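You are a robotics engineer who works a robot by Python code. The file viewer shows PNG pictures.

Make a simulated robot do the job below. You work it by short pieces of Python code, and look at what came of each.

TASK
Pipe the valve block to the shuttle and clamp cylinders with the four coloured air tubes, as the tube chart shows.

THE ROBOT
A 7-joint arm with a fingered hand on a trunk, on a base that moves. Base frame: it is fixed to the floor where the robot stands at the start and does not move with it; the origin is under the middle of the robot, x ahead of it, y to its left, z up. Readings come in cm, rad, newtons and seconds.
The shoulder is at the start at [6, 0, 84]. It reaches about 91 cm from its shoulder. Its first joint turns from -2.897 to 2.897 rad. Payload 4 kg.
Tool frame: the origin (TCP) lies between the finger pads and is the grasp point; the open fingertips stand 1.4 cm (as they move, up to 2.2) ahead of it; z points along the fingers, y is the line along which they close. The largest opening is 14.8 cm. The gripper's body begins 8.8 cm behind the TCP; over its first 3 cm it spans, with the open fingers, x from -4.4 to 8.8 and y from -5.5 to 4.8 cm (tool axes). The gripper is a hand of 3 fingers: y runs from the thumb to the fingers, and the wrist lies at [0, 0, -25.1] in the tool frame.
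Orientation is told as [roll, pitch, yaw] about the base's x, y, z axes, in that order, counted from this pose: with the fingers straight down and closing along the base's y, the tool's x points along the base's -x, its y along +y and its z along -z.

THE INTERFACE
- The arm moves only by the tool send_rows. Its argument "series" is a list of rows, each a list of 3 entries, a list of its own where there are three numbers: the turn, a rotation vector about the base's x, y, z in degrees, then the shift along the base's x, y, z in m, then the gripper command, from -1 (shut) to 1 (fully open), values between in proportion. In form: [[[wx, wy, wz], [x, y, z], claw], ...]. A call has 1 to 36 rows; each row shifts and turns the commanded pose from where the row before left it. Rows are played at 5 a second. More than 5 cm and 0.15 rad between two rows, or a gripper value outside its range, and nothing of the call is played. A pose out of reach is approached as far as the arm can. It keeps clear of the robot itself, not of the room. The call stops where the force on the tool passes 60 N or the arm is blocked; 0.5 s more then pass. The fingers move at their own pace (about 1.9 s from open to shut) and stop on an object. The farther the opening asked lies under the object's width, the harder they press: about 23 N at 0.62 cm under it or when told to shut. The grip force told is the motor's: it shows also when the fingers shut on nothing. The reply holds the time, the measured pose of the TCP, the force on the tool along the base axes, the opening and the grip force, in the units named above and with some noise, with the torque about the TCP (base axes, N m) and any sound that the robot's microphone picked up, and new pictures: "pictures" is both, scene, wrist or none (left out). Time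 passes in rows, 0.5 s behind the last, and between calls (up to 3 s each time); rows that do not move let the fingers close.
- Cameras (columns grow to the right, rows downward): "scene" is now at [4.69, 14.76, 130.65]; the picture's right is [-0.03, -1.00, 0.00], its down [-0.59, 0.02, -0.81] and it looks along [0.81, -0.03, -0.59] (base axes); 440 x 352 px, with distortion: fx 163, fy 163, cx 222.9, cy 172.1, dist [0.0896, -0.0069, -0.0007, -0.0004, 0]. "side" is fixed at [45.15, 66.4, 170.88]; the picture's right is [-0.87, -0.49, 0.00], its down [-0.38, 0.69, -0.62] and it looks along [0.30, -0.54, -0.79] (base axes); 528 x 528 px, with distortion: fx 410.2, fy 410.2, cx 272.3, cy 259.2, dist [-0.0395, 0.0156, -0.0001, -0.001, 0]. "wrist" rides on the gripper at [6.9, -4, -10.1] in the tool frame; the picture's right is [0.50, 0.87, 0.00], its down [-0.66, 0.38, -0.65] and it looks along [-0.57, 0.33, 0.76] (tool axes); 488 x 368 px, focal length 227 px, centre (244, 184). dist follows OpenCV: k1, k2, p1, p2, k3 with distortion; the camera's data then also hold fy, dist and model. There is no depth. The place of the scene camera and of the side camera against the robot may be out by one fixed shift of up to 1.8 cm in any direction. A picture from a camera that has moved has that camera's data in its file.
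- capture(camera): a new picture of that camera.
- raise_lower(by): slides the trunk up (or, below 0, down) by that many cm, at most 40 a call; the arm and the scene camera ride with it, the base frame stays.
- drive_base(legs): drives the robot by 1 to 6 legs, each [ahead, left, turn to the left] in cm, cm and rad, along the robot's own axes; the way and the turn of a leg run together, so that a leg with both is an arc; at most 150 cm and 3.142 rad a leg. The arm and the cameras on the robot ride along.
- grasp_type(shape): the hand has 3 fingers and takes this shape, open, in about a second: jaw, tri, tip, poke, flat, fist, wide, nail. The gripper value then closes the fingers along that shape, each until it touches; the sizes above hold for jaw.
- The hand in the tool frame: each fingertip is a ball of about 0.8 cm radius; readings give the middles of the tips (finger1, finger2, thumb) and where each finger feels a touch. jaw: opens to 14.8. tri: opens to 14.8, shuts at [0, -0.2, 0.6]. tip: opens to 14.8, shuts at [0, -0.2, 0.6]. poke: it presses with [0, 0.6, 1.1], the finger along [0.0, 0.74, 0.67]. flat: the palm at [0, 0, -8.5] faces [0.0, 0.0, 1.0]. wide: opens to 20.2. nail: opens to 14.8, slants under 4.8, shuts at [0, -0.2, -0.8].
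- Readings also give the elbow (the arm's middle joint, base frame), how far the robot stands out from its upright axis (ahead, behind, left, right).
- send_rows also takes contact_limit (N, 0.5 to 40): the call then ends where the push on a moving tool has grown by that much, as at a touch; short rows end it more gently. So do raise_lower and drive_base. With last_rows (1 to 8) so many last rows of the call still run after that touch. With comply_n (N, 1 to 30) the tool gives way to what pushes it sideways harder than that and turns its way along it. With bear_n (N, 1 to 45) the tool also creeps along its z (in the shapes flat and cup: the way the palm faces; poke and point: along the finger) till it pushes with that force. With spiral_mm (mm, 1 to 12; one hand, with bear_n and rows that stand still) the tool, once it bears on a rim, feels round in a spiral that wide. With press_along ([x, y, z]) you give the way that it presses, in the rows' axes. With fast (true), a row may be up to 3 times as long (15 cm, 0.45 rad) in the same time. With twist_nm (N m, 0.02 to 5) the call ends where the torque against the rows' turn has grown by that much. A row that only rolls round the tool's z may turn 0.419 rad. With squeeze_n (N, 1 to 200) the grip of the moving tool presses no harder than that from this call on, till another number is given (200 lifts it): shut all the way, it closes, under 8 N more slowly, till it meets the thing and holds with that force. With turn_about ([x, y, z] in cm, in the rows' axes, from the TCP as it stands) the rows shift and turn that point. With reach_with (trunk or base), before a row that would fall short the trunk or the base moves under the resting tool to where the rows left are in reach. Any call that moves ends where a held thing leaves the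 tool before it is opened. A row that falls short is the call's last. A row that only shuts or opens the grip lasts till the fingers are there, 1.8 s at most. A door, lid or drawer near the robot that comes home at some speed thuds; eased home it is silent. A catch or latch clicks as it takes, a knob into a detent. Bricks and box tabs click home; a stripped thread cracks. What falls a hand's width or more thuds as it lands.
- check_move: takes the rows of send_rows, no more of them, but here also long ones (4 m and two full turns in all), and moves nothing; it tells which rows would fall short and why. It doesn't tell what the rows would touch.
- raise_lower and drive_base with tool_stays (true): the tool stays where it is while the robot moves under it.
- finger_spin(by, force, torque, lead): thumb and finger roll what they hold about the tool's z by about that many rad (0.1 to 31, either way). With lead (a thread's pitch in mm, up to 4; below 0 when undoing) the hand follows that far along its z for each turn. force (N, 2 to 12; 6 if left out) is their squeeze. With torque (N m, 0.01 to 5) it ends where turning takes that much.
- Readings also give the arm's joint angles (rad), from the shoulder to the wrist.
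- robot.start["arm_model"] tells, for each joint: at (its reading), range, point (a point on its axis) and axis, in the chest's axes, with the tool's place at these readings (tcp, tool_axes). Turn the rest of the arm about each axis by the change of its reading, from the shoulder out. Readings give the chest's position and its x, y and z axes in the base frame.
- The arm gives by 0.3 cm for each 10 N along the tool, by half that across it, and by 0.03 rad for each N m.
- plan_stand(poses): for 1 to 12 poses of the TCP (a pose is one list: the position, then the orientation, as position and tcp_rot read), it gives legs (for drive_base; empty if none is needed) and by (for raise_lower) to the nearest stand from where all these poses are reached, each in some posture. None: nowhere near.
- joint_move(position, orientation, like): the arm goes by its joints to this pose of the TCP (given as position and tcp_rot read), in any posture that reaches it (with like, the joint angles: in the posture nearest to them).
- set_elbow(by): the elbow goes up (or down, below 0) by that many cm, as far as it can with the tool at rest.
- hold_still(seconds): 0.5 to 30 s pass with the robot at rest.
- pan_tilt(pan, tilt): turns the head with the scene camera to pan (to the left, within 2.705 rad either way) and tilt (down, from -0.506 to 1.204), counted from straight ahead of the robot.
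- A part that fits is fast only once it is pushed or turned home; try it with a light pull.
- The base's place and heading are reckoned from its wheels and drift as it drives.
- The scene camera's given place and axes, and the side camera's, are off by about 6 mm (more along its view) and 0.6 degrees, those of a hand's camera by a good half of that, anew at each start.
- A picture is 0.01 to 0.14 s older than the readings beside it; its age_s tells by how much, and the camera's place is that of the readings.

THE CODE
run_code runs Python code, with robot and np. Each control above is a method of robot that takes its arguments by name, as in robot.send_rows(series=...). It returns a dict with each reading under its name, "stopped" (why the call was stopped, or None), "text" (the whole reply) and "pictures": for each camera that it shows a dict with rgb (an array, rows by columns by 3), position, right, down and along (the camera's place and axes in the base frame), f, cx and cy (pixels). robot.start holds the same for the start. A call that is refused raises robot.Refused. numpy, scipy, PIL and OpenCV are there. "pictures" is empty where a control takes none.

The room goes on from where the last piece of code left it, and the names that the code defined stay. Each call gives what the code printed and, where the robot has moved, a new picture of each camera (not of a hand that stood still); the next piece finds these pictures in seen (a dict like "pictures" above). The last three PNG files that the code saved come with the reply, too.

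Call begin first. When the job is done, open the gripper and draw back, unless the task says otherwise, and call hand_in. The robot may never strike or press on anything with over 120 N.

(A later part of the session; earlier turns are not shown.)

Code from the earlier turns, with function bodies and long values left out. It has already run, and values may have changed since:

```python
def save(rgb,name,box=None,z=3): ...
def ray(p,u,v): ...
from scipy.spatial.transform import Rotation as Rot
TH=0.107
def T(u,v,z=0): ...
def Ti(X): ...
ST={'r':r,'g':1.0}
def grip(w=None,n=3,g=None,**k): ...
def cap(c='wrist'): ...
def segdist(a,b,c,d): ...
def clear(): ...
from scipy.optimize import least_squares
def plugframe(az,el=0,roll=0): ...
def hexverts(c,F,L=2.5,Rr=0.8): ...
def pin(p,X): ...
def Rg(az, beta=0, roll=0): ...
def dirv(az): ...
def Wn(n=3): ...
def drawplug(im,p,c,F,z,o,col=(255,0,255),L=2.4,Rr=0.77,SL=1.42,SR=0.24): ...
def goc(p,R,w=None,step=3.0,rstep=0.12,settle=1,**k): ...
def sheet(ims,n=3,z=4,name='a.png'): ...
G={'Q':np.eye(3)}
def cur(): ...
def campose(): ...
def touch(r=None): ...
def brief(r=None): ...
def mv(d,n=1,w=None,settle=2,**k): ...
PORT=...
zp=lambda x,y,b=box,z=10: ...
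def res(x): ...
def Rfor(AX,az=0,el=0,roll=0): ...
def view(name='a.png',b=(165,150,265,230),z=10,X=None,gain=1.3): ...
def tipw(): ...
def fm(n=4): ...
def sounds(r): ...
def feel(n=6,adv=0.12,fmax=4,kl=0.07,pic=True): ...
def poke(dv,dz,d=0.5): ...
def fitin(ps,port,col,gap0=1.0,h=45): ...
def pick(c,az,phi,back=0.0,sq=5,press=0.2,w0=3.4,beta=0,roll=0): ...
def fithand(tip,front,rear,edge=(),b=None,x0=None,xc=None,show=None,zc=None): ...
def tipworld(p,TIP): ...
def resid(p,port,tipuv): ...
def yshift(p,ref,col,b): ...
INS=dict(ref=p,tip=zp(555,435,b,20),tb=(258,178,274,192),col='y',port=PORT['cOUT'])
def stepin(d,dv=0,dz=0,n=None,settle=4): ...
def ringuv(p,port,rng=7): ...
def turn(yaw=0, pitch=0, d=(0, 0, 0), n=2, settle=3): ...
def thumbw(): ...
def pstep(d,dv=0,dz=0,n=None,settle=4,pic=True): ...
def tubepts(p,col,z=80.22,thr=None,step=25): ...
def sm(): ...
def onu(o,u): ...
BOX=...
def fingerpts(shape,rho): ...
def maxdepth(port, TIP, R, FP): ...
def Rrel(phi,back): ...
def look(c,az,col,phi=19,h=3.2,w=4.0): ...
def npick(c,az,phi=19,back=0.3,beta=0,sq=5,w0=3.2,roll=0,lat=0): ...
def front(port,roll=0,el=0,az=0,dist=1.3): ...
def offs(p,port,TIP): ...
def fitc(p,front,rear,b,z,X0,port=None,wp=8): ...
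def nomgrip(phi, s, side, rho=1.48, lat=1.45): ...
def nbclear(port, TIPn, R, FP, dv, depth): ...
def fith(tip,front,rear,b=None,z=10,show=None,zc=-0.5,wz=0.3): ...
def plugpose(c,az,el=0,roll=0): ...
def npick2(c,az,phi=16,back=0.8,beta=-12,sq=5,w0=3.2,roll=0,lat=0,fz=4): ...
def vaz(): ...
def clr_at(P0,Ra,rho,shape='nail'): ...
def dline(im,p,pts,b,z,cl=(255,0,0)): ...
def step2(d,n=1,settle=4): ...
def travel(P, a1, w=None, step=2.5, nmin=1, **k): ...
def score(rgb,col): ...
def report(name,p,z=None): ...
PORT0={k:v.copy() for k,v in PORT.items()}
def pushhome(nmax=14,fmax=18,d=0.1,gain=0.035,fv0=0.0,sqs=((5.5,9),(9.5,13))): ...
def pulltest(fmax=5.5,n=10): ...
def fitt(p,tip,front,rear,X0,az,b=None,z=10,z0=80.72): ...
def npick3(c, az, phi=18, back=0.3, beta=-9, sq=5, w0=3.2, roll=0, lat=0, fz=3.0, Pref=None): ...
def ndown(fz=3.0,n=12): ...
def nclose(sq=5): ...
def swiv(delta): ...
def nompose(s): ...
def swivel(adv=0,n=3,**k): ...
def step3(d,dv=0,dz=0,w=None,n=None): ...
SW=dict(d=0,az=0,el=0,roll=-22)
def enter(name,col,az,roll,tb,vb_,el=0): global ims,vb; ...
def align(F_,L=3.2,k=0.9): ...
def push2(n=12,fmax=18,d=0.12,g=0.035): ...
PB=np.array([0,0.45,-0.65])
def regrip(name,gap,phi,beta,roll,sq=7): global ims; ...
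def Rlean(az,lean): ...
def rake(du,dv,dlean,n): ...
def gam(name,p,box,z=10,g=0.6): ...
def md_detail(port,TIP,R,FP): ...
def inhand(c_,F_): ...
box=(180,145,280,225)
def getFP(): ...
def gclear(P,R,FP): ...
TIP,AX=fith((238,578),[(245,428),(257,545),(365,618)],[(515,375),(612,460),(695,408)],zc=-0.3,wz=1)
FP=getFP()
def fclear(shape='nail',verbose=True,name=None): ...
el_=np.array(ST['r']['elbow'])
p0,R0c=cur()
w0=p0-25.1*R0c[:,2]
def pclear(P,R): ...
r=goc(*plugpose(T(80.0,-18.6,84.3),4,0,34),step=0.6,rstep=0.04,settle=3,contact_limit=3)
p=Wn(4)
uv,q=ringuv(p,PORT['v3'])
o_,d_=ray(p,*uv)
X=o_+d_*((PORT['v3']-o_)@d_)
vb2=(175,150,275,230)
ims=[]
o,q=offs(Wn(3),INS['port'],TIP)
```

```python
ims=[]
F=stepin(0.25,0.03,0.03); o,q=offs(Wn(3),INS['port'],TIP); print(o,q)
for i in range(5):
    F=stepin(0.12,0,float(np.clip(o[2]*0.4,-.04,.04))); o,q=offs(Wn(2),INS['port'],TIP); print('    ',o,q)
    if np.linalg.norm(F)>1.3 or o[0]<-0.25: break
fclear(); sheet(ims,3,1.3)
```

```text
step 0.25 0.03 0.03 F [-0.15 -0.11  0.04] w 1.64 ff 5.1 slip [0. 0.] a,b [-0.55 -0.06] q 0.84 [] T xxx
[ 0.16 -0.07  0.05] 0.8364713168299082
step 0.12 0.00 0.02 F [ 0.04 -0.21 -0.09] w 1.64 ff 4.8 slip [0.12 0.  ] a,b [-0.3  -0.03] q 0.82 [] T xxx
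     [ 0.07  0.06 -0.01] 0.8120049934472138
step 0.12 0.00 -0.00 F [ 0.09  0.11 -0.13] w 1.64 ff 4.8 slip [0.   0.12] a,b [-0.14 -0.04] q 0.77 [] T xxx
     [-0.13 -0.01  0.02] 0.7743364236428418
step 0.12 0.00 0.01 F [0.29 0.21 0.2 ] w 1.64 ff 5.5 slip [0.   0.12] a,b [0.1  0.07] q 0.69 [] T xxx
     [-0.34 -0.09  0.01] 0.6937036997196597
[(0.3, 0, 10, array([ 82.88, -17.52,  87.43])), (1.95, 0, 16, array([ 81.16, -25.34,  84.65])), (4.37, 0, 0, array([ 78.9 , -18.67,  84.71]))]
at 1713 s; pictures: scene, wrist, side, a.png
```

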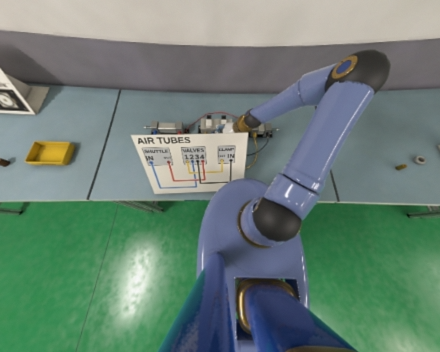

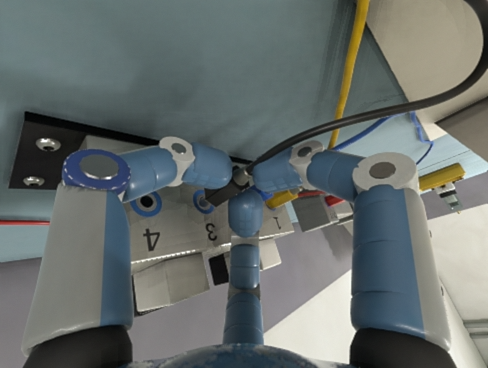

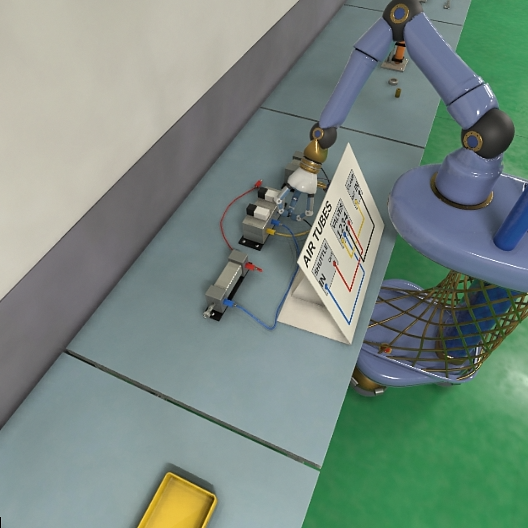

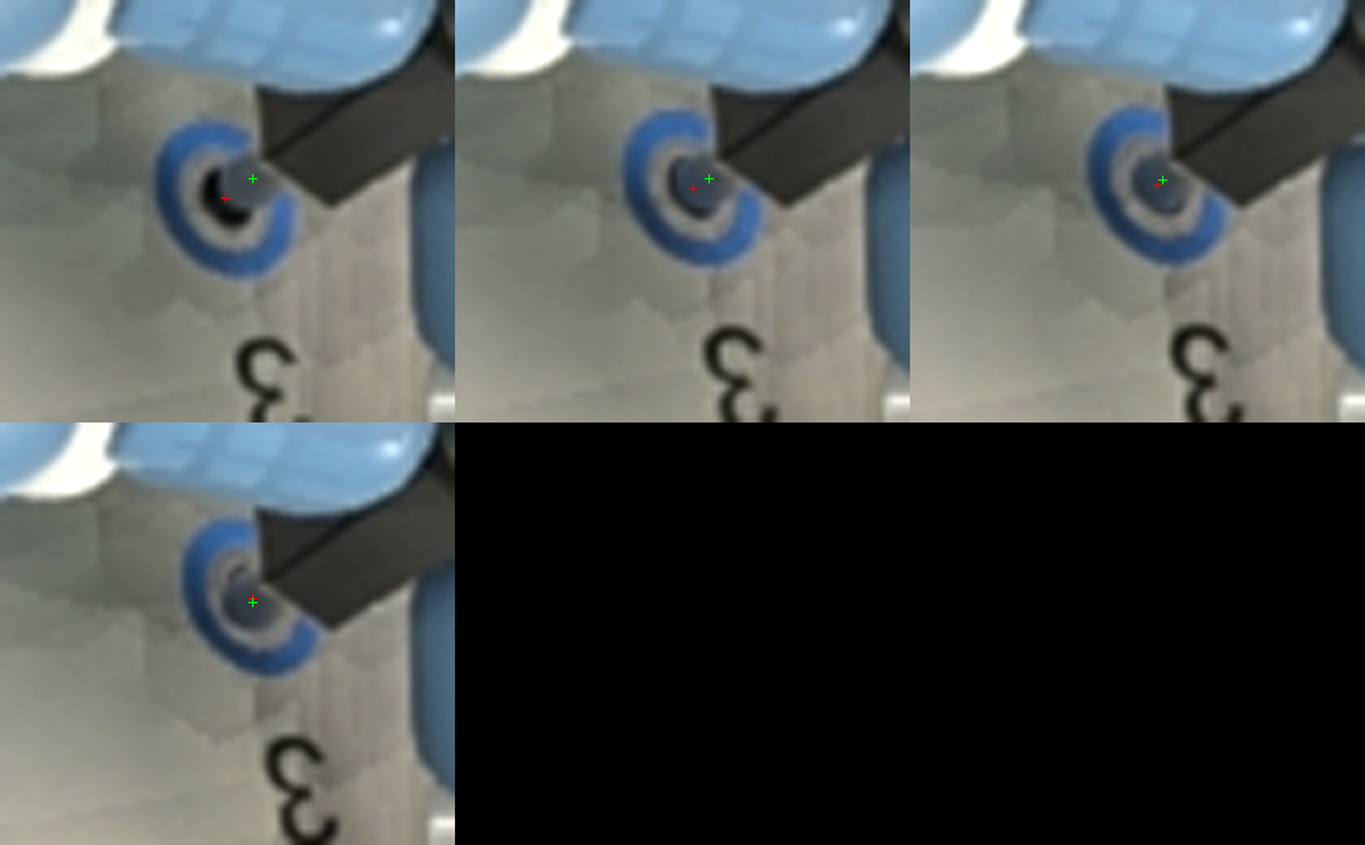

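```python
ims=[]
p=Wn(6); b4=(188,186,224,222); i1=gam(None,p,b4,20,0.7)
F=stepin(0.1,0.03,-0.02); o,q=offs(Wn(3),INS['port'],TIP); print(o,q); fclear()
p=Wn(6); i2=gam(None,p,b4,20,0.7); sheet([i1,i2],2,1)
```

```text
step 0.10 0.03 -0.02 F [-0.38  0.06 -0.25] w 1.64 ff 5.0 slip [0.   0.12] a,b [0.06 0.13] q 0.76 [] T xxx
[-0.3  -0.15  0.  ] 0.7622792745699735
[(0.32, 0, 10, array([ 82.91, -17.46,  87.63])), (1.91, 0, 16, array([ 81.2 , -25.28,  84.83])), (4.34, 0, 0, array([ 78.93, -18.61,  84.91]))]
at 1714 s; pictures: scene, wrist, side, a.png
```

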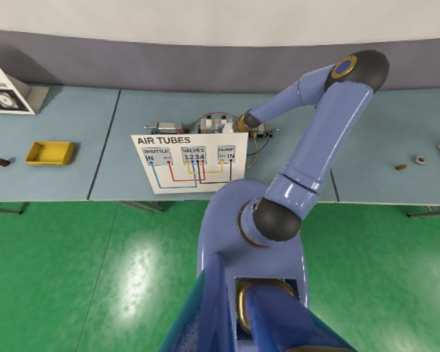

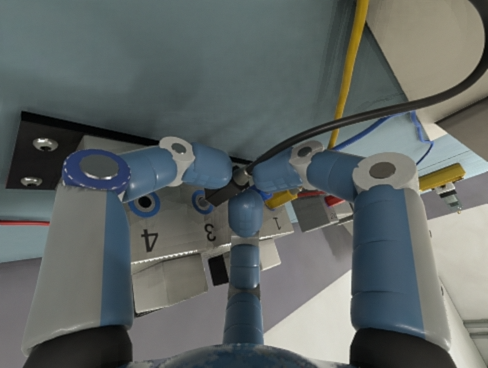

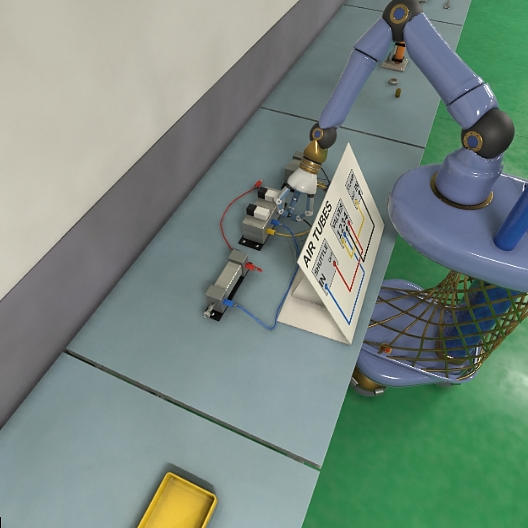

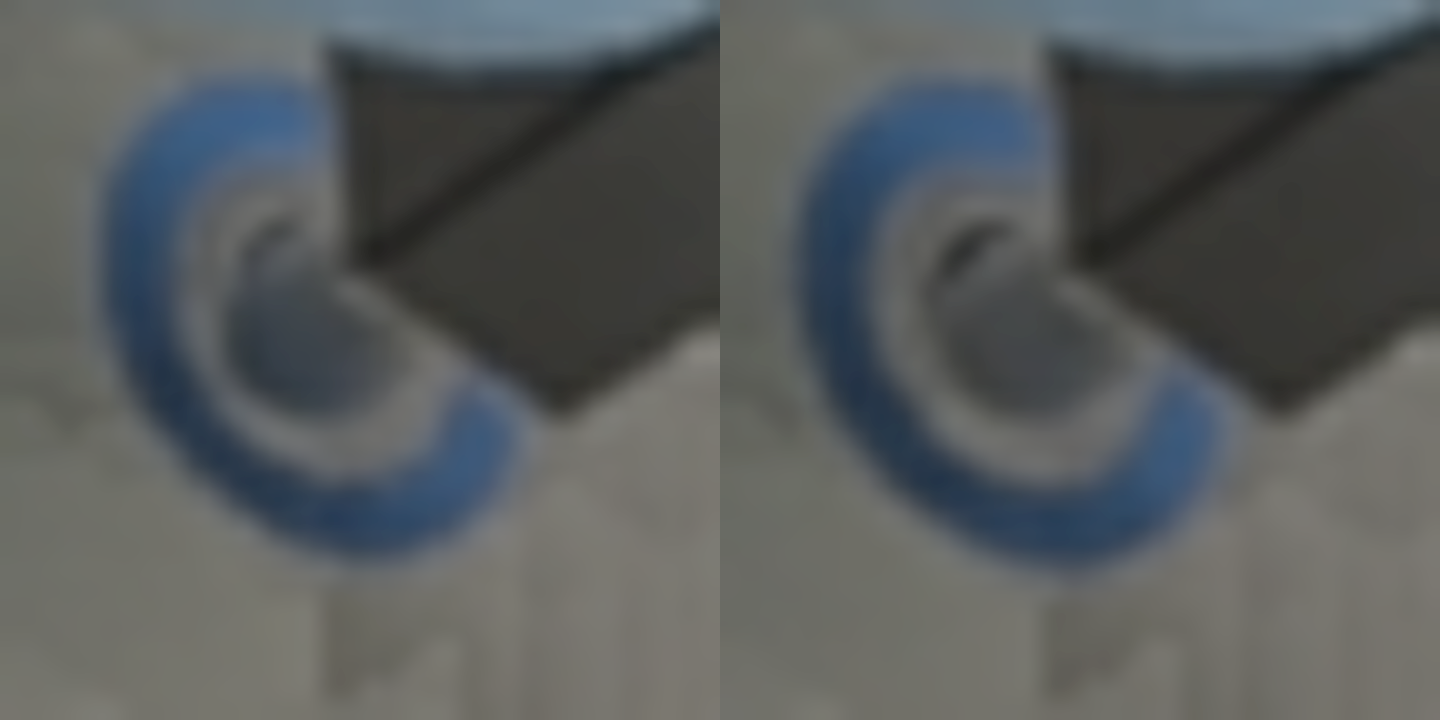

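```python
ims=[]; zz=[]
for i in range(3):
    F=stepin(0.11,0,-0.04 if i==0 else 0); p=Wn(5); o,q=offs(p,INS['port'],TIP); print('    ',o,q); zz.append(gam(None,p,b4,14,0.7))
    if np.linalg.norm(F)>1.2: break
fclear(); touch(); sheet(zz,3,1)
```

```text
step 0.11 0.00 -0.04 F [-0.36  0.12  0.  ] w 1.64 ff 4.7 slip [0.12 0.  ] a,b [0.04 0.05] q 0.74 [] T xxx
     [-0.32 -0.08  0.01] 0.7381301075340756
step 0.11 0.00 0.00 F [-0.55  0.26 -0.35] w 1.6 ff 5.1 slip [ 1.   -0.12] a,b [ 0.06 -0.07] q 0.66 [] T xxx
     [-0.51 -0.03  0.08] 0.6654258028540674
step 0.11 0.00 0.00 F [-1.08 -0.39 -0.3 ] w 1.56 ff 4.9 slip [ 1.25 -0.38] a,b [0.26 0.03] q 0.63 [] T xxx
     [-0.65 -0.07  0.03] 0.6203659098790847
[(-0.0, 0, 10, array([ 83.23, -17.65,  87.55])), (1.52, 0, 16, array([ 81.59, -25.38,  84.83])), (3.83, 0, 0, array([ 79.44, -18.78,  84.89]))]
   tips [[0.13, -1.32, -1.01], [1.31, 0.51, -0.89], [-1.33, 0.78, -0.79]] touch [[-0.25, -0.79, -0.83], [0.71, 0.7, -0.32], [-0.77, 0.62, -0.5]]
at 1717 s; pictures: scene, wrist, side, a.png
```

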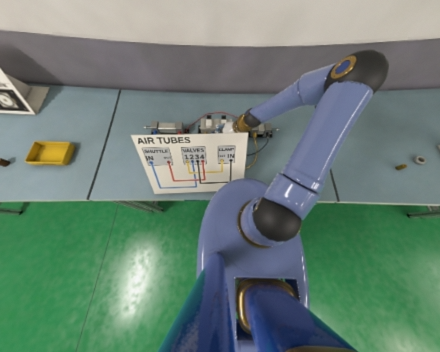

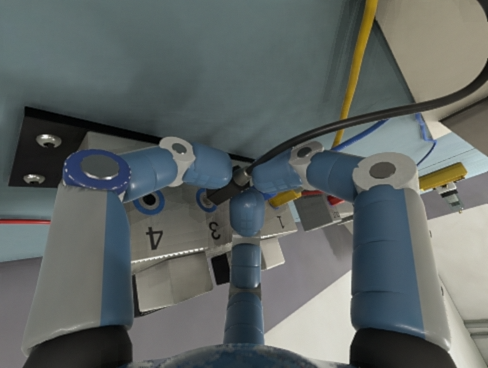

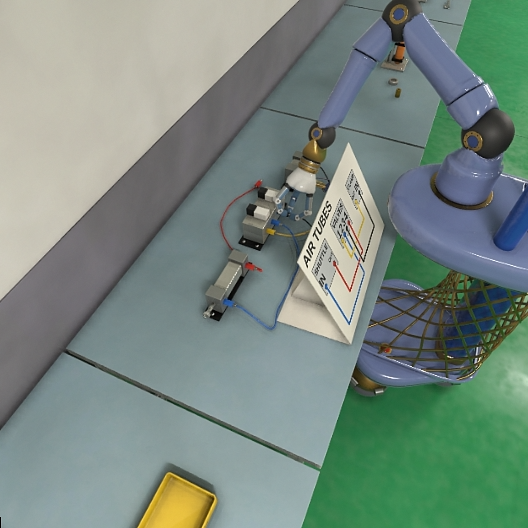

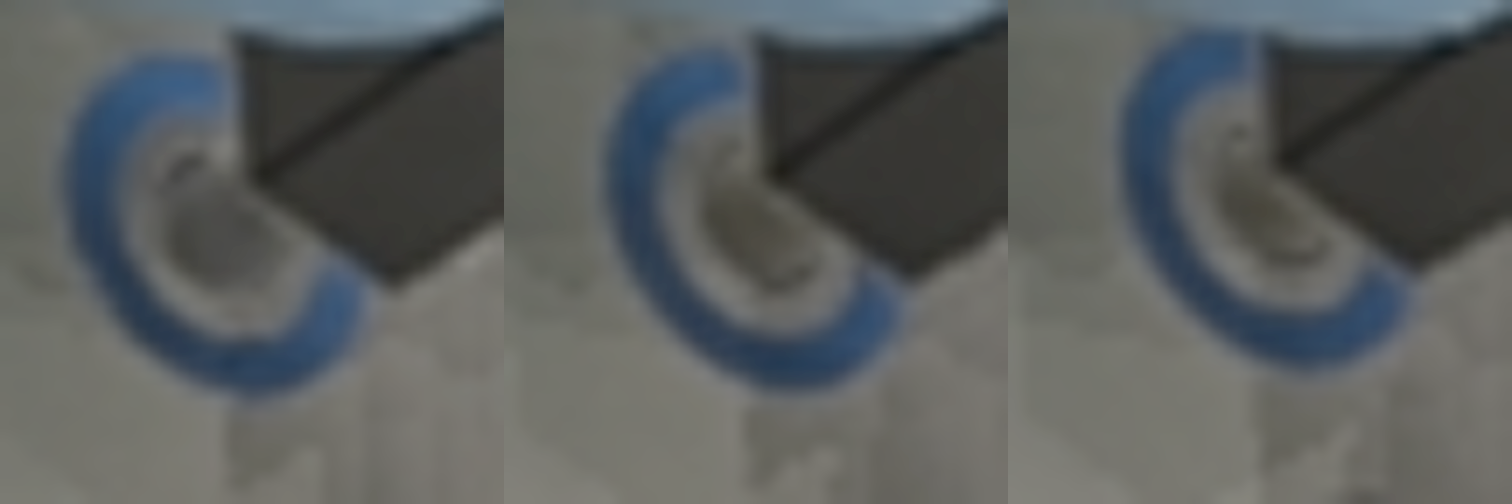

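```python
p=Wn(5); gam('b.png',p,box);
```

```text
at 1717 s; pictures: b.png
```

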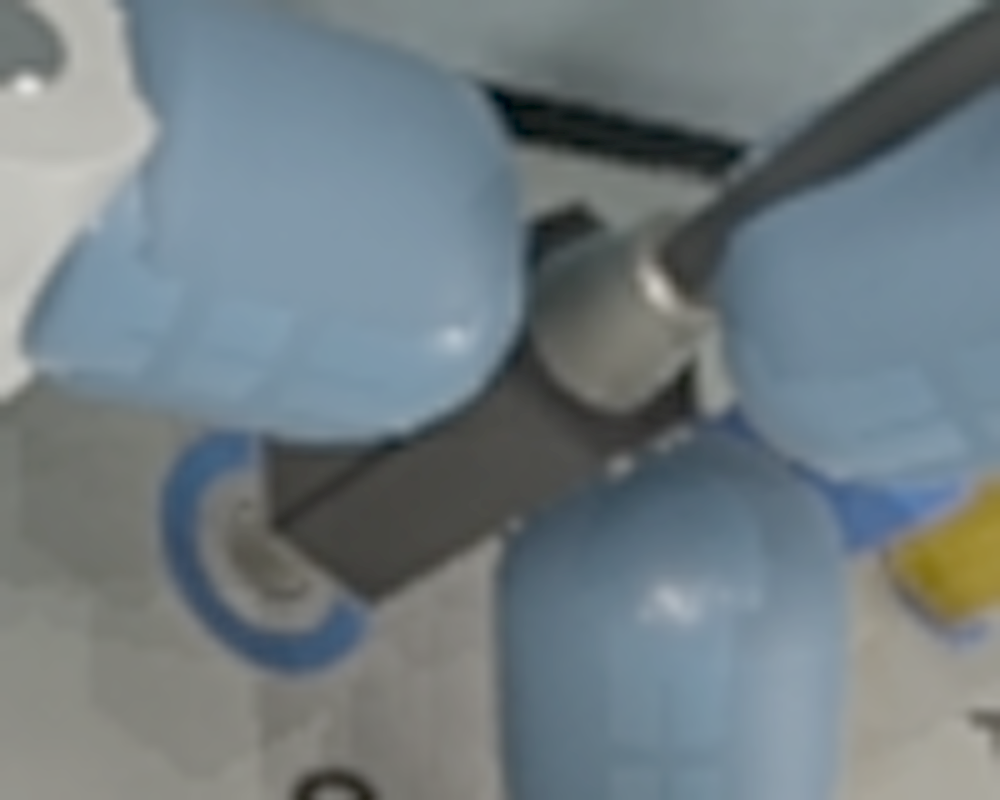

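```python
c_,F_=fitc(p,[(272,528),(372,605)],[(612,462),(698,412),(580,203),(518,375)],box,10,PORT['v3']-T(2.2,0,0),PORT['v3']); inhand(c_,F_); print(align(F_))
c_,F_=fitc(p,[(272,528),(372,605)],[(612,462),(698,412),(580,203)],box,10,PORT['v3']-T(2.2,0,0),PORT['v3']+T(0.15,0.12,-0.05)); inhand(c_,F_); print(align(F_))
```

```text
c [ 81.76 -18.58  84.28] az,el,roll [ 6.76 -2.55 39.12] +- [0.69 0.48 0.84] rms 0.45 gap 0.98
TIP [0.99 3.58 0.52] AX [0.32 0.91 0.26] yaw -19.4 pitch 15.1
(np.float64(0.33866291955730315), np.float64(-0.12818605104784225))
c [ 81.74 -18.6   84.28] az,el,roll [  8.83  -2.74 -19.45] +- [0.93 0.59 1.07] rms 0.16 gap 1.17
TIP [1.04 3.53 0.56] AX [0.35 0.89 0.28] yaw -21.2 pitch 16.4
(np.float64(0.4417722262900191), np.float64(-0.13786939584359606))
at 1717 s; pictures: none, as the robot has not moved
```

```python
c_,F_=fitc(p,[(272,528),(372,605)],[(612,462),(698,412),(580,203)],box,10,PORT['v3']-T(2.2,0,0),PORT['v3']+T(0.08,0.06,-0.03)); TIP,AX=inhand(c_,F_)
a_=Ti(F_[:,0]*100)/100; PP=np.array([0,0.68,-0.3]); FP=getFP()
az0,el0=np.degrees(np.arctan2(a_[1],a_[0])),np.degrees(np.arcsin(a_[2])); Ra=campose()[1]
roll0=min(np.arange(20,45,0.25),key=lambda r_:np.linalg.norm(Rot.from_matrix(Rfor(AX,az0,el0,r_)@Ra.T).as_rotvec()))
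SW.update(d=0,az=az0,el=el0,roll=roll0); print(SW)
for d,az_,el in((0,az0,el0),(4,4.5,-1.5),(8,1.5,-0.5),(12,-1,0)):
    T2,A2=swiv(d); R=Rfor(A2,az_,el,roll0); print(d,md_detail(PORT0['v3'],T2,R,FP),pclear(PORT['v3']+T(0.4,0,0)-R@T2,R)[0],round(nbclear(PORT0['v3'],T2,R,FP,3.82,0.8),2))
ims=[]
swivel(d=4,az=4.5,el=-1.5,adv=0.03); fclear()
swivel(d=8,az=1.5,el=-0.5,adv=0.04); fclear(); touch()
p=Wn(5); gam('b.png',p,box);
```

```text
c [ 81.7  -18.65  84.31] az,el,roll [  9.02  -2.75 -19.34] +- [0.92 0.58 1.07] rms 0.21 gap 1.14
TIP [1.01 3.5  0.52] AX [0.35 0.89 0.28] yaw -21.3 pitch 16.5
{'d': 0, 'az': np.float64(9.024030591919457), 'el': np.float64(-2.754183416199738), 'roll': np.float64(34.5)}
0 [(0.41, 0, 10), (1.73, 0, 15)] [8.0, 8.6] 2.12
4 [(0.58, 0, 8), (1.95, 0, 8)] [6.5, 7.0] 1.89
8 [(0.72, 0, 8), (1.93, 0, 8)] [5.4, 6.0] 1.71
12 [(0.86, 0, 8), (1.87, 0, 8)] [4.6, 5.3] 1.55
swivel {'d': 4, 'az': 4.5, 'el': -1.5, 'roll': np.float64(34.5)} F [-1.57 -0.83 -0.29] w 1.55 ff 4.9 []  [np.float64(6.2), np.float64(6.7)]
[(0.1, 0, 10, array([ 83.12, -17.61,  87.54])), (1.67, 0, 8, array([ 81.48, -22.55,  83.5 ])), (3.85, 0, 0, array([ 79.42, -18.62,  84.7 ]))]
swivel {'d': 8, 'az': 1.5, 'el': -0.5, 'roll': np.float64(34.5)} F [-2.82 -1.48 -1.24] w 1.59 ff 4.9 []  [np.float64(5.3), np.float64(5.7)]
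[(0.3, 0, 8, array([ 82.85, -17.29,  87.17])), (1.64, 0, 8, array([ 81.51, -22.25,  83.5 ])), (3.85, 0, 0, array([ 79.42, -18.3 ,  84.59]))]
   tips [[0.1, -1.33, -0.99], [1.23, 0.56, -0.97], [-1.33, 0.78, -0.79]] touch [[-0.07, -0.71, -0.8], [0.59, 0.52, -0.37], [-0.79, 0.8, -0.25]]
at 1720 s; pictures: scene, wrist, side, b.png
```

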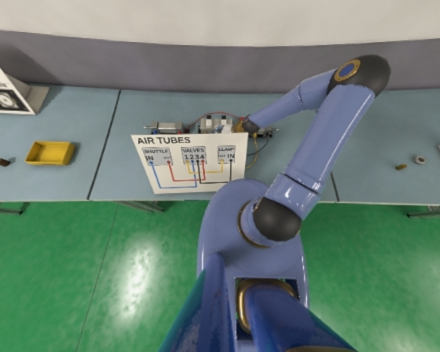

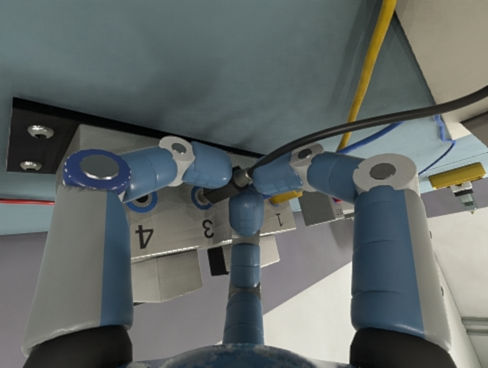

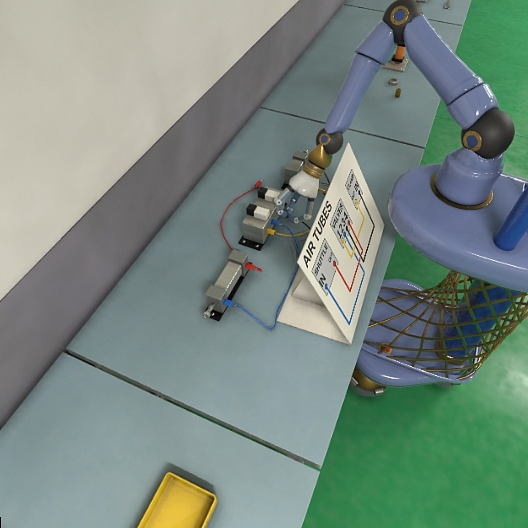

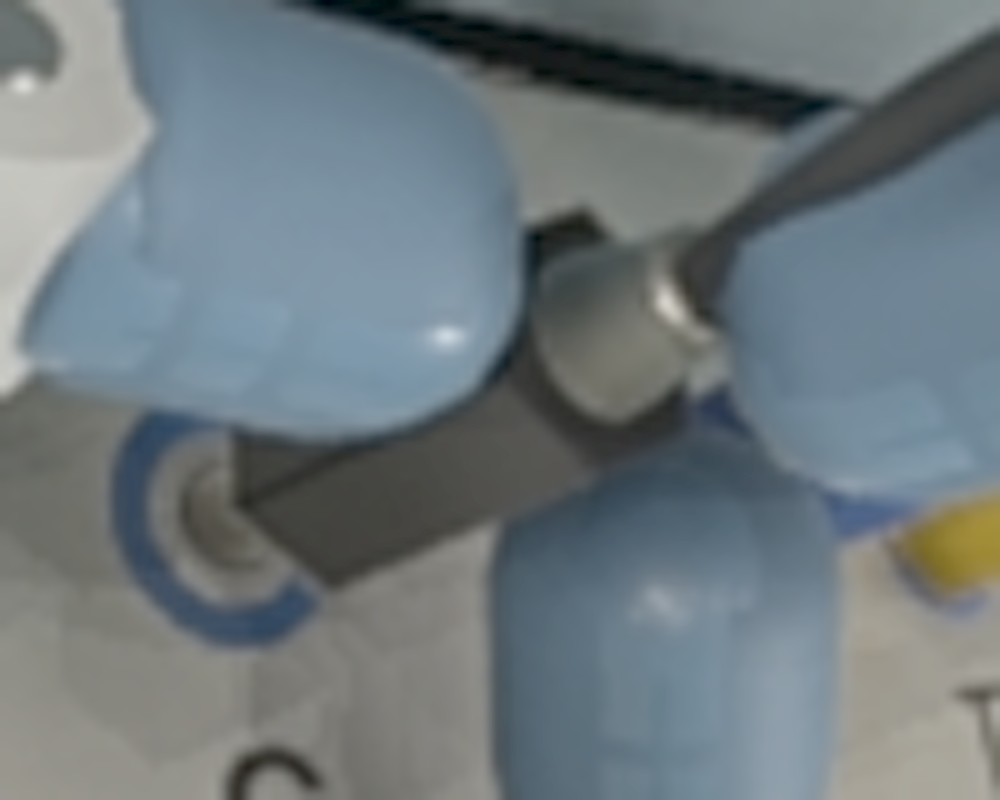

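```python
PORT['v3']=PORT['v3']+T(0.08,0.06,-0.03)
c_,F_=fitc(p,[(238,505),(335,590)],[(508,378),(595,470),(688,428),(583,208)],box,10,PORT['v3']-T(2.2,0,0),PORT['v3']); inhand(c_,F_); print(align(F_)); print(ST['r']['wrist_torque'])
s=cap('side'); save(s['rgb'],'a.png',(270,110,390,240),6)
```

```text
c [ 81.75 -18.34  84.21] az,el,roll [ 1.69 -0.8  40.76] +- [0.71 0.45 0.83] rms 0.33 gap 1.05
TIP [0.65 3.66 0.56] AX [0.24 0.92 0.29] yaw -14.6 pitch 17.1
(np.float64(0.08484771053479415), np.float64(-0.040376290185021216))
[0.01, 0.02, -0.04]
at 1720 s; pictures: a.png
```

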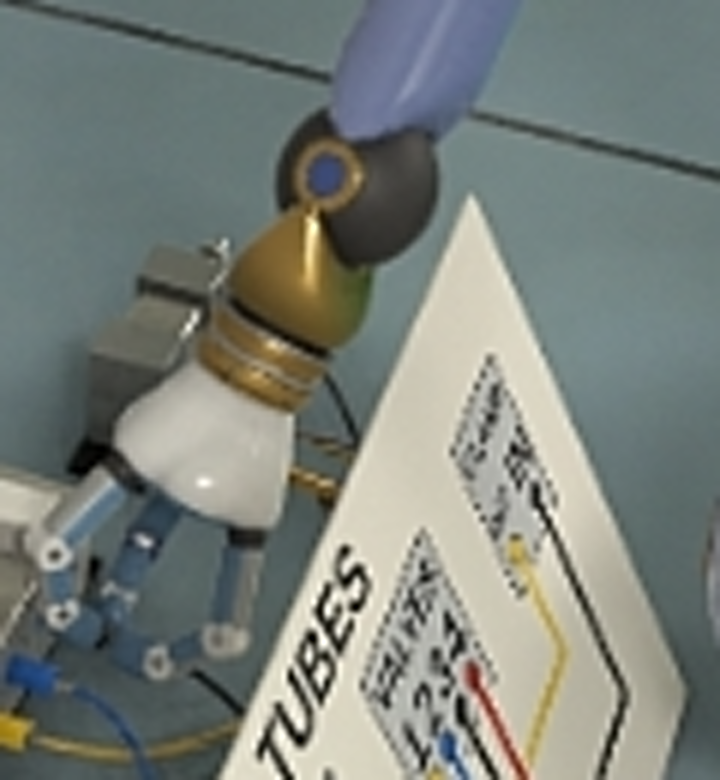

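```python
ims=[]
r=grip(0.6,n=2,squeeze_n=6.5)
for i in range(3):
    F=step3(0.12,0.02 if i==0 else 0,-0.02 if i==0 else 0); fc=fclear()
    if F[0]<-6.5 or fc[0][0]<0.0: break
touch(); print(clear())
p=Wn(5); gam('b.png',p,box);
```

```text
step 0.12 0.02 -0.02 F [-4.16 -1.03 -0.75] w 1.36 ff 6.3 [] xxx 
[(0.29, 0, 10, array([ 82.91, -17.47,  87.51])), (1.65, 0, 8, array([ 81.5 , -22.39,  83.4 ])), (3.97, 0, 0, array([ 79.3 , -18.41,  84.47]))]
step 0.12 0.00 0.00 F [-4.78 -0.97 -0.78] w 1.35 ff 6.3 [] xxx 
[(0.24, 0, 10, array([ 82.95, -17.49,  87.47])), (1.6, 0, 8, array([ 81.55, -22.41,  83.37])), (3.92, 0, 0, array([ 79.35, -18.43,  84.44]))]
step 0.12 0.00 0.00 F [-3.   -1.24 -1.31] w 1.35 ff 6.8 [] xxx 
[(0.01, 0, 10, array([ 83.17, -17.41,  87.43])), (1.39, 0, 8, array([ 81.76, -22.33,  83.33])), (3.71, 0, 0, array([ 79.56, -18.36,  84.4 ]))]
   tips [[0.08, -1.43, -0.91], [1.32, 0.38, -0.93], [-1.33, 0.78, -0.79]] touch [[-0.26, -0.73, -0.84], [0.63, 0.53, -0.34], [-0.76, 0.64, -0.44]]
[np.float64(26.8), np.float64(5.5), np.float64(6.1)]
at 1724 s; pictures: scene, wrist, side, b.png
```

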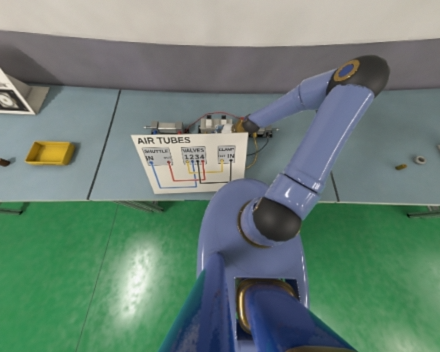

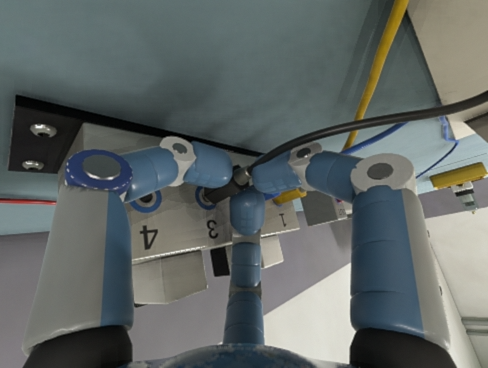

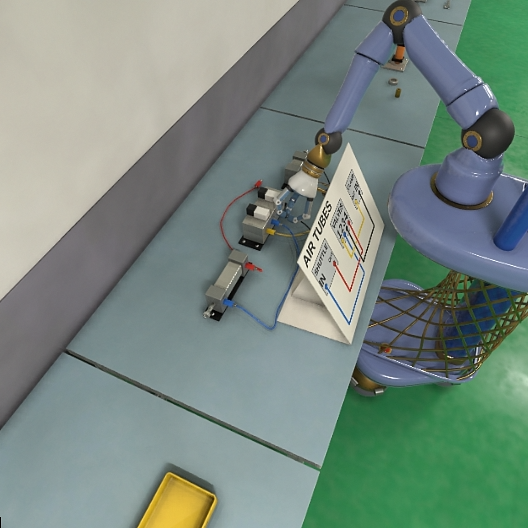

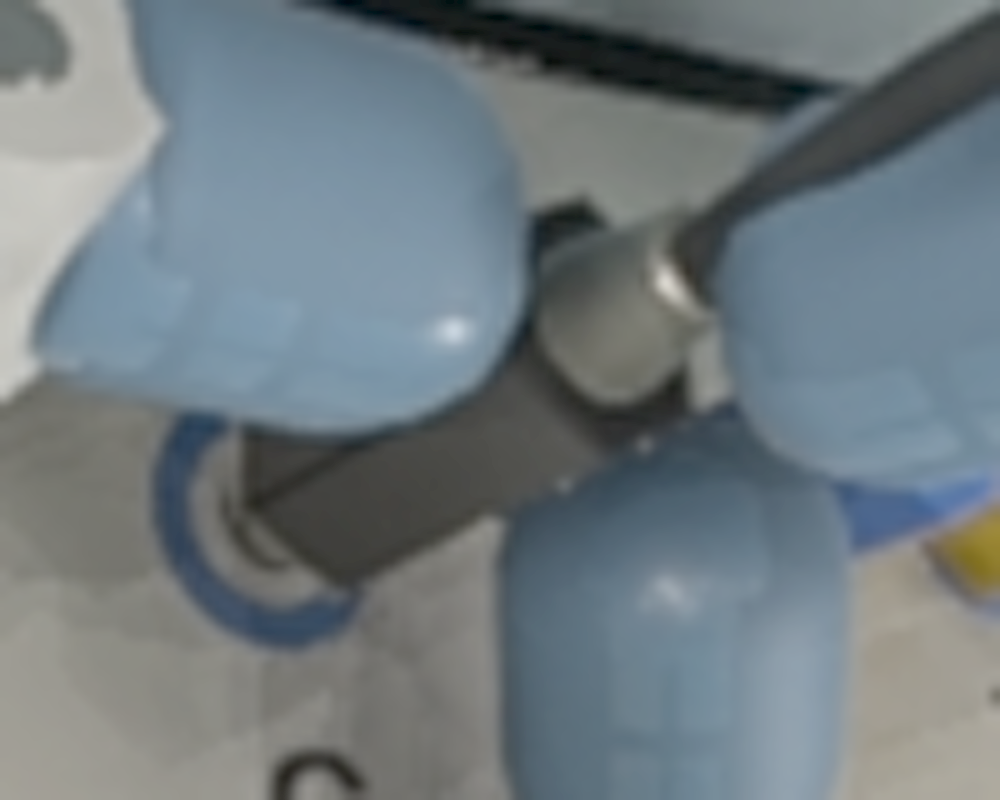

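```python
c_,F_=fitc(p,[(247,510),(350,590)],[(517,362),(605,452),(690,410),(583,198)],box,10,PORT['v3']-T(2.2,0,0),PORT['v3']); inhand(c_,F_)
el_=np.array(ST['r']['elbow']); p0,R0c=cur(); w0=p0-25.1*R0c[:,2]
Ra=campose()[1]
print('now',Rot.from_matrix(Rg(0).T@Ra).as_euler('xyz',degrees=True))
def rpose(name,gap,phi,beta,roll,dz=0):
    sgn=1 if abs(G['Q'][0,0]-1)<1e-6 else -1
    R=Rg(0,beta,roll)@Rot.from_euler('z',np.radians(-sgn*phi)).as_matrix()
    return PORT[name]-T(gap+2.38+0.65,0,0)-R@(PB+[0,0,dz]),R
for phi in(4,7):
  for beta in(-4,-8):
    for roll in(25,34):
        P,R=rpose('v3',0.7,phi,beta,roll); Tp=R.T@(PORT['v3']+T(0.75,0,0)-P)
        FPc=fingerpts('nail',0.95); FPo=fingerpts('nail',2.0)
        print(phi,beta,roll,pclear(P,R)[0],[x[0] for x in md_detail(PORT0['v3'],Tp,R,FPc)],[x[0] for x in md_detail(PORT0['v3'],Tp,R,FPo)],'nb %.2f %.2f'%(nbclear(PORT0['v3'],Tp,R,FPc,3.82,1.8),nbclear(PORT0['v3'],Tp,R,FPo,3.82,0.8)),gclear(P,R,FPo)[0], 'rot',round(np.degrees(np.linalg.norm(Rot.from_matrix(R@Ra.T).as_rotvec())),1))
```

```text
c [ 82.08 -18.3   83.97] az,el,roll [  1.63   2.08 -19.8 ] +- [0.71 0.48 0.85] rms 0.44 gap 0.68
TIP [0.75 3.66 0.51] AX [0.27 0.93 0.25] yaw -16.0 pitch 14.5
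now [-6.35 35.53 15.98]
4 -4 25 [8.7, 9.3] [1.89, 1.78] [1.49, 1.55] nb 0.94 0.71 3.74 rot 17.5
4 -4 34 [9.4, 9.9] [1.98, 1.78] [1.59, 1.56] nb 1.35 1.14 3.61 rot 14.7
4 -8 25 [7.1, 7.6] [2.07, 2.05] [1.64, 1.82] nb 1.03 0.81 3.54 rot 15.4
4 -8 34 [7.9, 8.3] [2.13, 2.05] [1.71, 1.84] nb 1.41 1.21 3.4 rot 11.9
7 -4 25 [8.7, 9.3] [1.71, 2.04] [1.28, 1.83] nb 0.98 0.75 3.88 rot 15.9
7 -4 34 [9.4, 9.9] [1.81, 2.04] [1.38, 1.85] nb 1.38 1.15 3.72 rot 13.0
7 -8 25 [7.1, 7.7] [1.9, 2.3] [1.45, 2.11] nb 1.07 0.84 3.7 rot 13.4
7 -8 34 [7.9, 8.3] [1.96, 2.3] [1.52, 2.13] nb 1.44 1.23 3.53 rot 9.7
at 1724 s; pictures: none, as the robot has not moved
```

```python
ims=[]
step3(-0.28,n=2)
r=grip(1.85,n=4); brief()
r=mv(T(-0.45,0,0),2,w=2.2); brief(); touch(); print(clear())
P,R=rpose('v3',0.7,6,-7,32,dz=-0.1); print('move',Ti(P-campose()[0]))
r=goc(P,R,step=0.3,rstep=0.035,settle=3,contact_limit=3); brief(); touch(); print(clear()); fclear()
p=Wn(5); box5=(165,145,265,225); gam('b.png',p,box5);
```

```text
step -0.28 0.00 0.00 F [ 1.89 -0.32 -0.36] w 1.31 ff 6.5 [] xxx 
uvz [ 80.69 -17.97  83.82] F [ 1.28 -0.29 -0.01] w 1.85 ff 0.1 clr 5.4 []
uvz [ 80.38 -17.89  83.93] F [ 0.16  0.07 -0.31] w 2.21 ff 0.1 clr 5.1 []
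   tips [[-0.07, -2.0, -0.78], [1.62, 0.97, -0.79], [-1.59, 0.94, -0.8]] touch [None, None, None]
[np.float64(26.9), np.float64(5.1), np.float64(5.5)]
move [-0.47 -0.11 -0.39]
uvz [ 79.9  -18.03  83.45] F [0.33 0.43 0.39] w 2.15 ff 0.1 clr 7.5 []
   tips [[-0.02, -1.84, -0.83], [1.62, 0.97, -0.79], [-1.59, 0.94, -0.8]] touch [None, None, None]
[np.float64(26.6), np.float64(7.5), np.float64(8.2)]
[(0.94, 0, 11, array([ 82.29, -16.82,  87.73])), (1.42, 0, 17, array([ 81.69, -25.55,  84.76])), (5.27, 0, 0, array([ 78.  , -18.75,  84.29]))]
at 1731 s; pictures: scene, wrist, side, b.png
```

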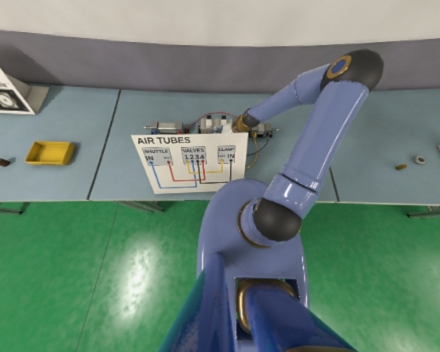

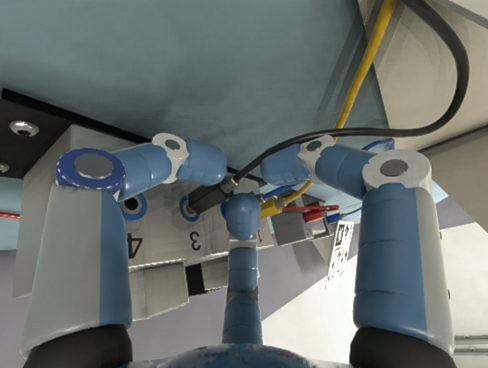

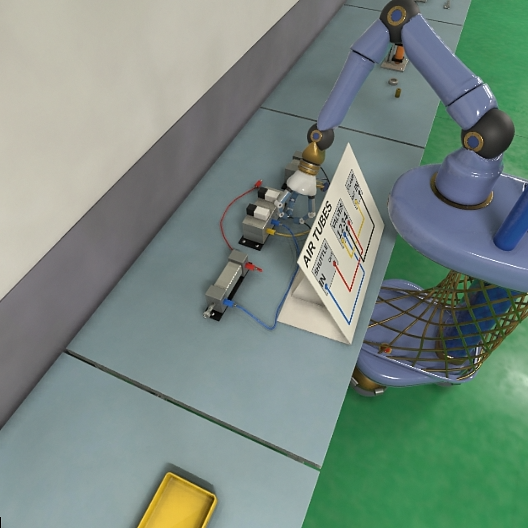

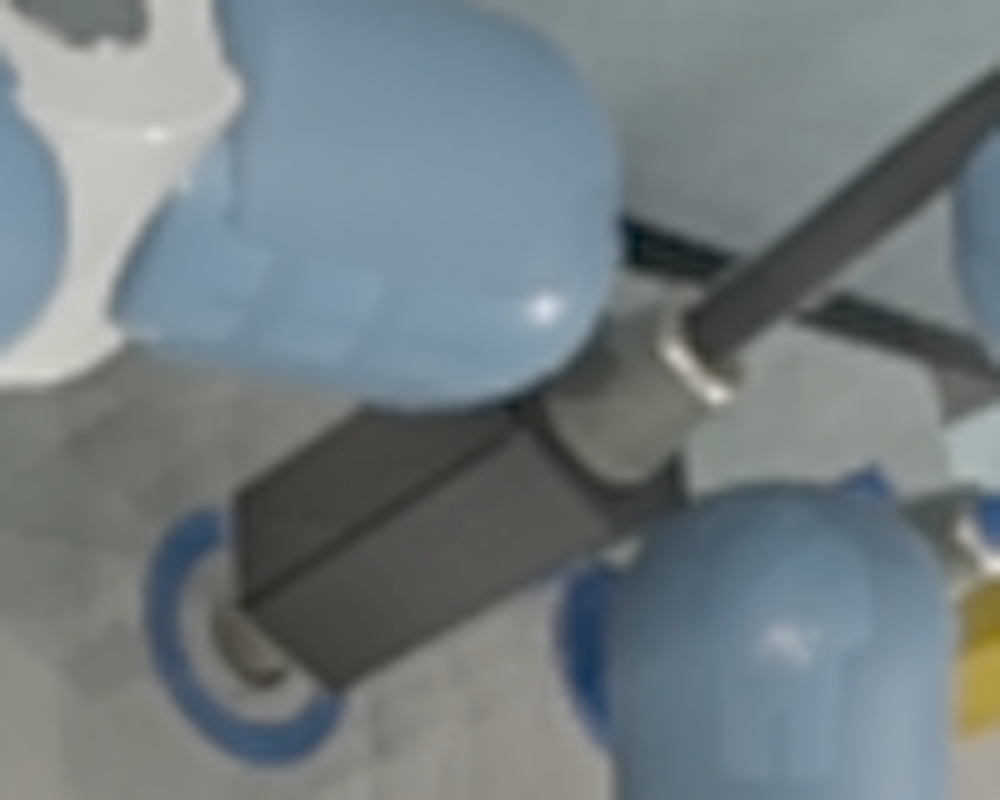

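```python
c_,F_=fitc(p,[(232,497),(242,607),(337,692)],[(520,422),(612,532),(688,492)],box5,10,PORT['v3']-T(2.0,0,0),PORT['v3'])
P0,Ra=campose(); cone=c_-(1.19+0.65)*F_[:,0]; print('cone in hand',Ra.T@(cone-P0))
e=cone-(P0+Ra@(PB+[0,0,-0.1])); print(Ti(e))
```

```text
c [ 82.45 -18.07  83.99] az,el,roll [-7.62  5.07  2.47] +- [0.69 0.44 0.84] rms 1.41 gap 0.37
cone in hand [ 0.44  0.85 -0.02]
[ 0.53  0.69 -0.36]
at 1733 s; pictures: none, as the robot has not moved
```

```python
uv,q=ringuv(p,PORT['v3']); print((uv-box5[:2]+.5)*10,q,(pin(p,PORT['v3'])[0]-box5[:2]+.5)*10)
def fitc2(p,front,rear,b,z,port,wp=8,huv=None):
    uv=ringuv(p,port)[0] if huv is None else zp(*huv,b,z); o,d=ray(p,*uv); M=o+d*((port-o)@d)
    def res(x):
        F=plugframe(TH+x[3],x[4],x[5]); c_=x[:3]; V=pin(p,hexverts(c_,F,2.38,.77)); e=[]
        for pts,VV in((front,V[6:]),(rear,V[:6])):
            for q_ in pts:
                dd=VV-zp(*q_,b,z); e+=list(dd[np.argmin((dd**2).sum(1))])
        e+=list(np.cross(M+d*x[6]-c_,F[:,0])*wp)+[x[6]*2,x[3]*8,x[4]*8]
        return np.array(e)
    s_=min([least_squares(res,np.r_[M-dirv(0)*g_,0,0,r0,0]) for r0 in(-.5,-.3,-.1,.1,.3) for g_ in(1.4,1.8,2.2)],key=lambda s:s.cost); x=s_.x; F=plugframe(TH+x[3],x[4],x[5])
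    print('c',Ti(x[:3]),'az,el,roll',np.degrees(x[3:6]),'range %.2f'%x[6],'rms %.2f'%np.sqrt(np.mean(s_.fun**2)),'gap %.2f'%((M+d*x[6]-x[:3])@F[:,0]-1.19),'port',Ti(M+d*x[6]))
    return x[:3],F
c_,F_=fitc2(p,[(232,497),(242,607),(337,692)],[(520,422),(612,532),(688,492)],box5,10,PORT['v3'])
P0,Ra=campose(); cone=c_-(1.19+0.65)*F_[:,0]; print('cone in hand',Ra.T@(cone-P0))
e=cone-(P0+Ra@(PB+[0,0,-0.1])); print(Ti(e))
```

```text
[252.34 639.17] 0.6032652552928514 [240.34 633.17]
c [ 82.55 -17.94  83.94] az,el,roll [-7.46  4.97  2.43] range 0.23 rms 1.30 gap 0.42 port [ 84.13 -18.15  84.13]
cone in hand [0.53 0.92 0.1 ]
[ 0.63  0.81 -0.41]
at 1733 s; pictures: none, as the robot has not moved
```

```python
c_,F_=fitc2(p,[(232,497),(242,607),(337,692)],[(520,422),(612,532)],box5,10,PORT['v3'])
im=gam(None,p,box5); drawplug(im,p,c_,F_,10,box5[:2],SL=1.45); save(im,'a.png',None,1)
P0,Ra=campose(); cone=c_-(1.19+0.65)*F_[:,0]; print('cone in hand',Ra.T@(cone-P0))
e=cone-(P0+Ra@(PB+[0,0,-0.1])); print(Ti(e))
```

```text
c [ 82.05 -18.41  83.95] az,el,roll [  3.55   5.22 -16.84] range 0.05 rms 0.39 gap 0.78 port [ 84.01 -18.27  84.18]
cone in hand [-0.21  0.55 -0.4 ]
[ 0.12 -0.01 -0.4 ]
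at 1733 s; pictures: a.png
```

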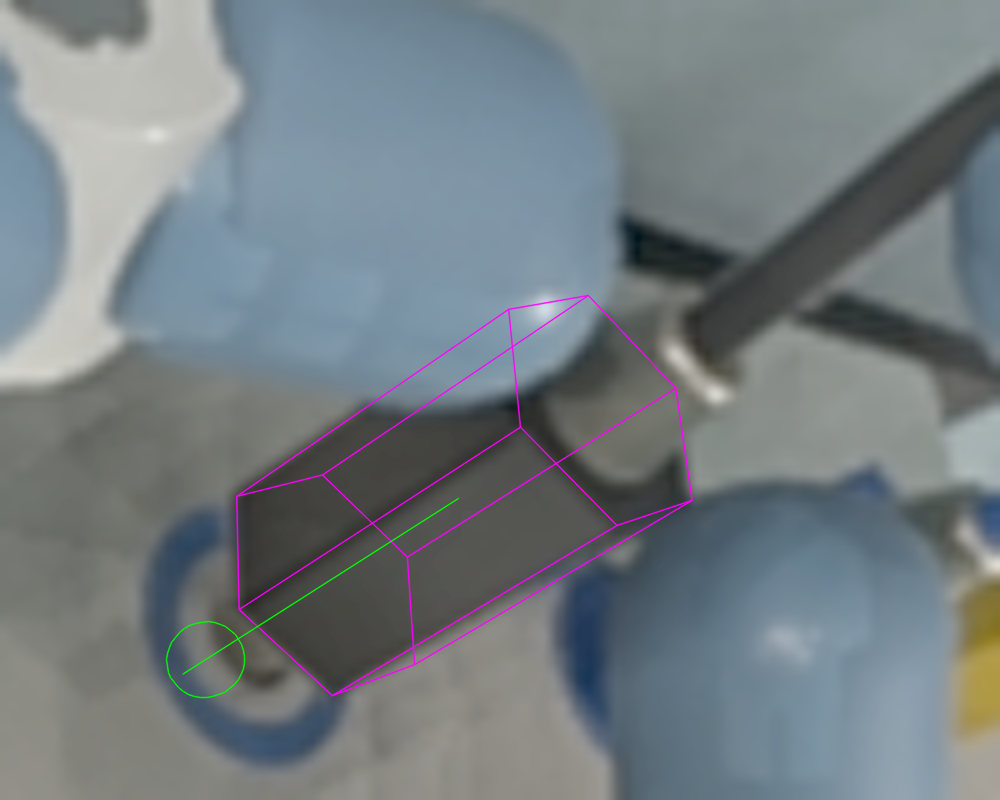

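```python
ims=[]
r=mv(T(0.05,0.03,-0.2),1,settle=3)
r=grip(1.4,n=3,squeeze_n=7); brief(); touch(); ims.append(view(None,vb2,4,gain=1.5)[1])
r=grip(0.3,n=5); brief(); touch(); ims.append(view(None,vb2,4,gain=1.5)[1]); fclear()
ok=push2(7); print(ok); touch(); fclear()
sheet(ims[:2]+ims[-4:],3,1)
```

```text
uvz [ 79.9  -17.93  83.28] F [-0.71  0.05  0.5 ] w 1.55 ff 3.2 clr 7.4 []
   tips [[-0.02, -1.44, -0.91], [1.36, 0.72, -0.9], [-1.28, 0.68, -0.9]] touch [None, [0.74, 0.82, -0.92], [-0.83, 1.12, -0.74]]
uvz [ 79.9  -17.93  83.29] F [-1.04  0.17  0.81] w 1.53 ff 3.4 clr 7.4 []
   tips [[-0.02, -1.44, -0.91], [1.36, 0.72, -0.9], [-1.28, 0.68, -0.9]] touch [None, [0.65, 0.86, -0.87], [-0.89, 1.15, -0.67]]
[(0.83, 0, 12, array([ 82.4 , -16.96,  87.76])), (1.28, 0, 17, array([ 81.82, -25.29,  84.6 ])), (4.68, 0, 0, array([ 78.59, -18.72,  84.06]))]
step 0.12 0.00 0.03 F [-2.37 -0.09  0.49] w 1.13 ff 7.1 [] -xx 
step 0.12 0.00 0.00 F [-5.15  0.32  0.27] w 0.91 ff 6.8 [] -xx 
step 0.12 0.00 0.00 F [-5.42 -0.27  0.54] w 0.91 ff 7.1 [] -xx 
step 0.12 0.00 0.02 F [-7.06 -0.32  0.26] w 0.9 ff 6.9 [] -xx 
step 0.12 0.00 0.00 F [-8.76 -0.52  0.01] w 0.9 ff 7.2 [] -xx 
step 0.12 -0.02 0.00 F [-10.92  -0.36   0.04] w 0.88 ff 7.2 [] -xx 
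step 0.12 0.00 0.00 F [-12.37  -0.38   0.  ] w 0.87 ff 7.1 [] -xx 
False
   tips [[0.01, -0.93, -1.04], [0.91, 0.09, -1.12], [-0.89, 0.56, -1.05]] touch [None, [0.66, 0.61, -1.05], [-0.57, 0.79, -0.88]]
[(0.71, 0, 12, array([ 82.5 , -17.25,  87.64])), (0.96, 0, 17, array([ 82.14, -25.09,  84.81])), (3.79, 0, 0, array([ 79.48, -18.76,  84.23]))]
at 1745 s; pictures: scene, wrist, side, a.png
```

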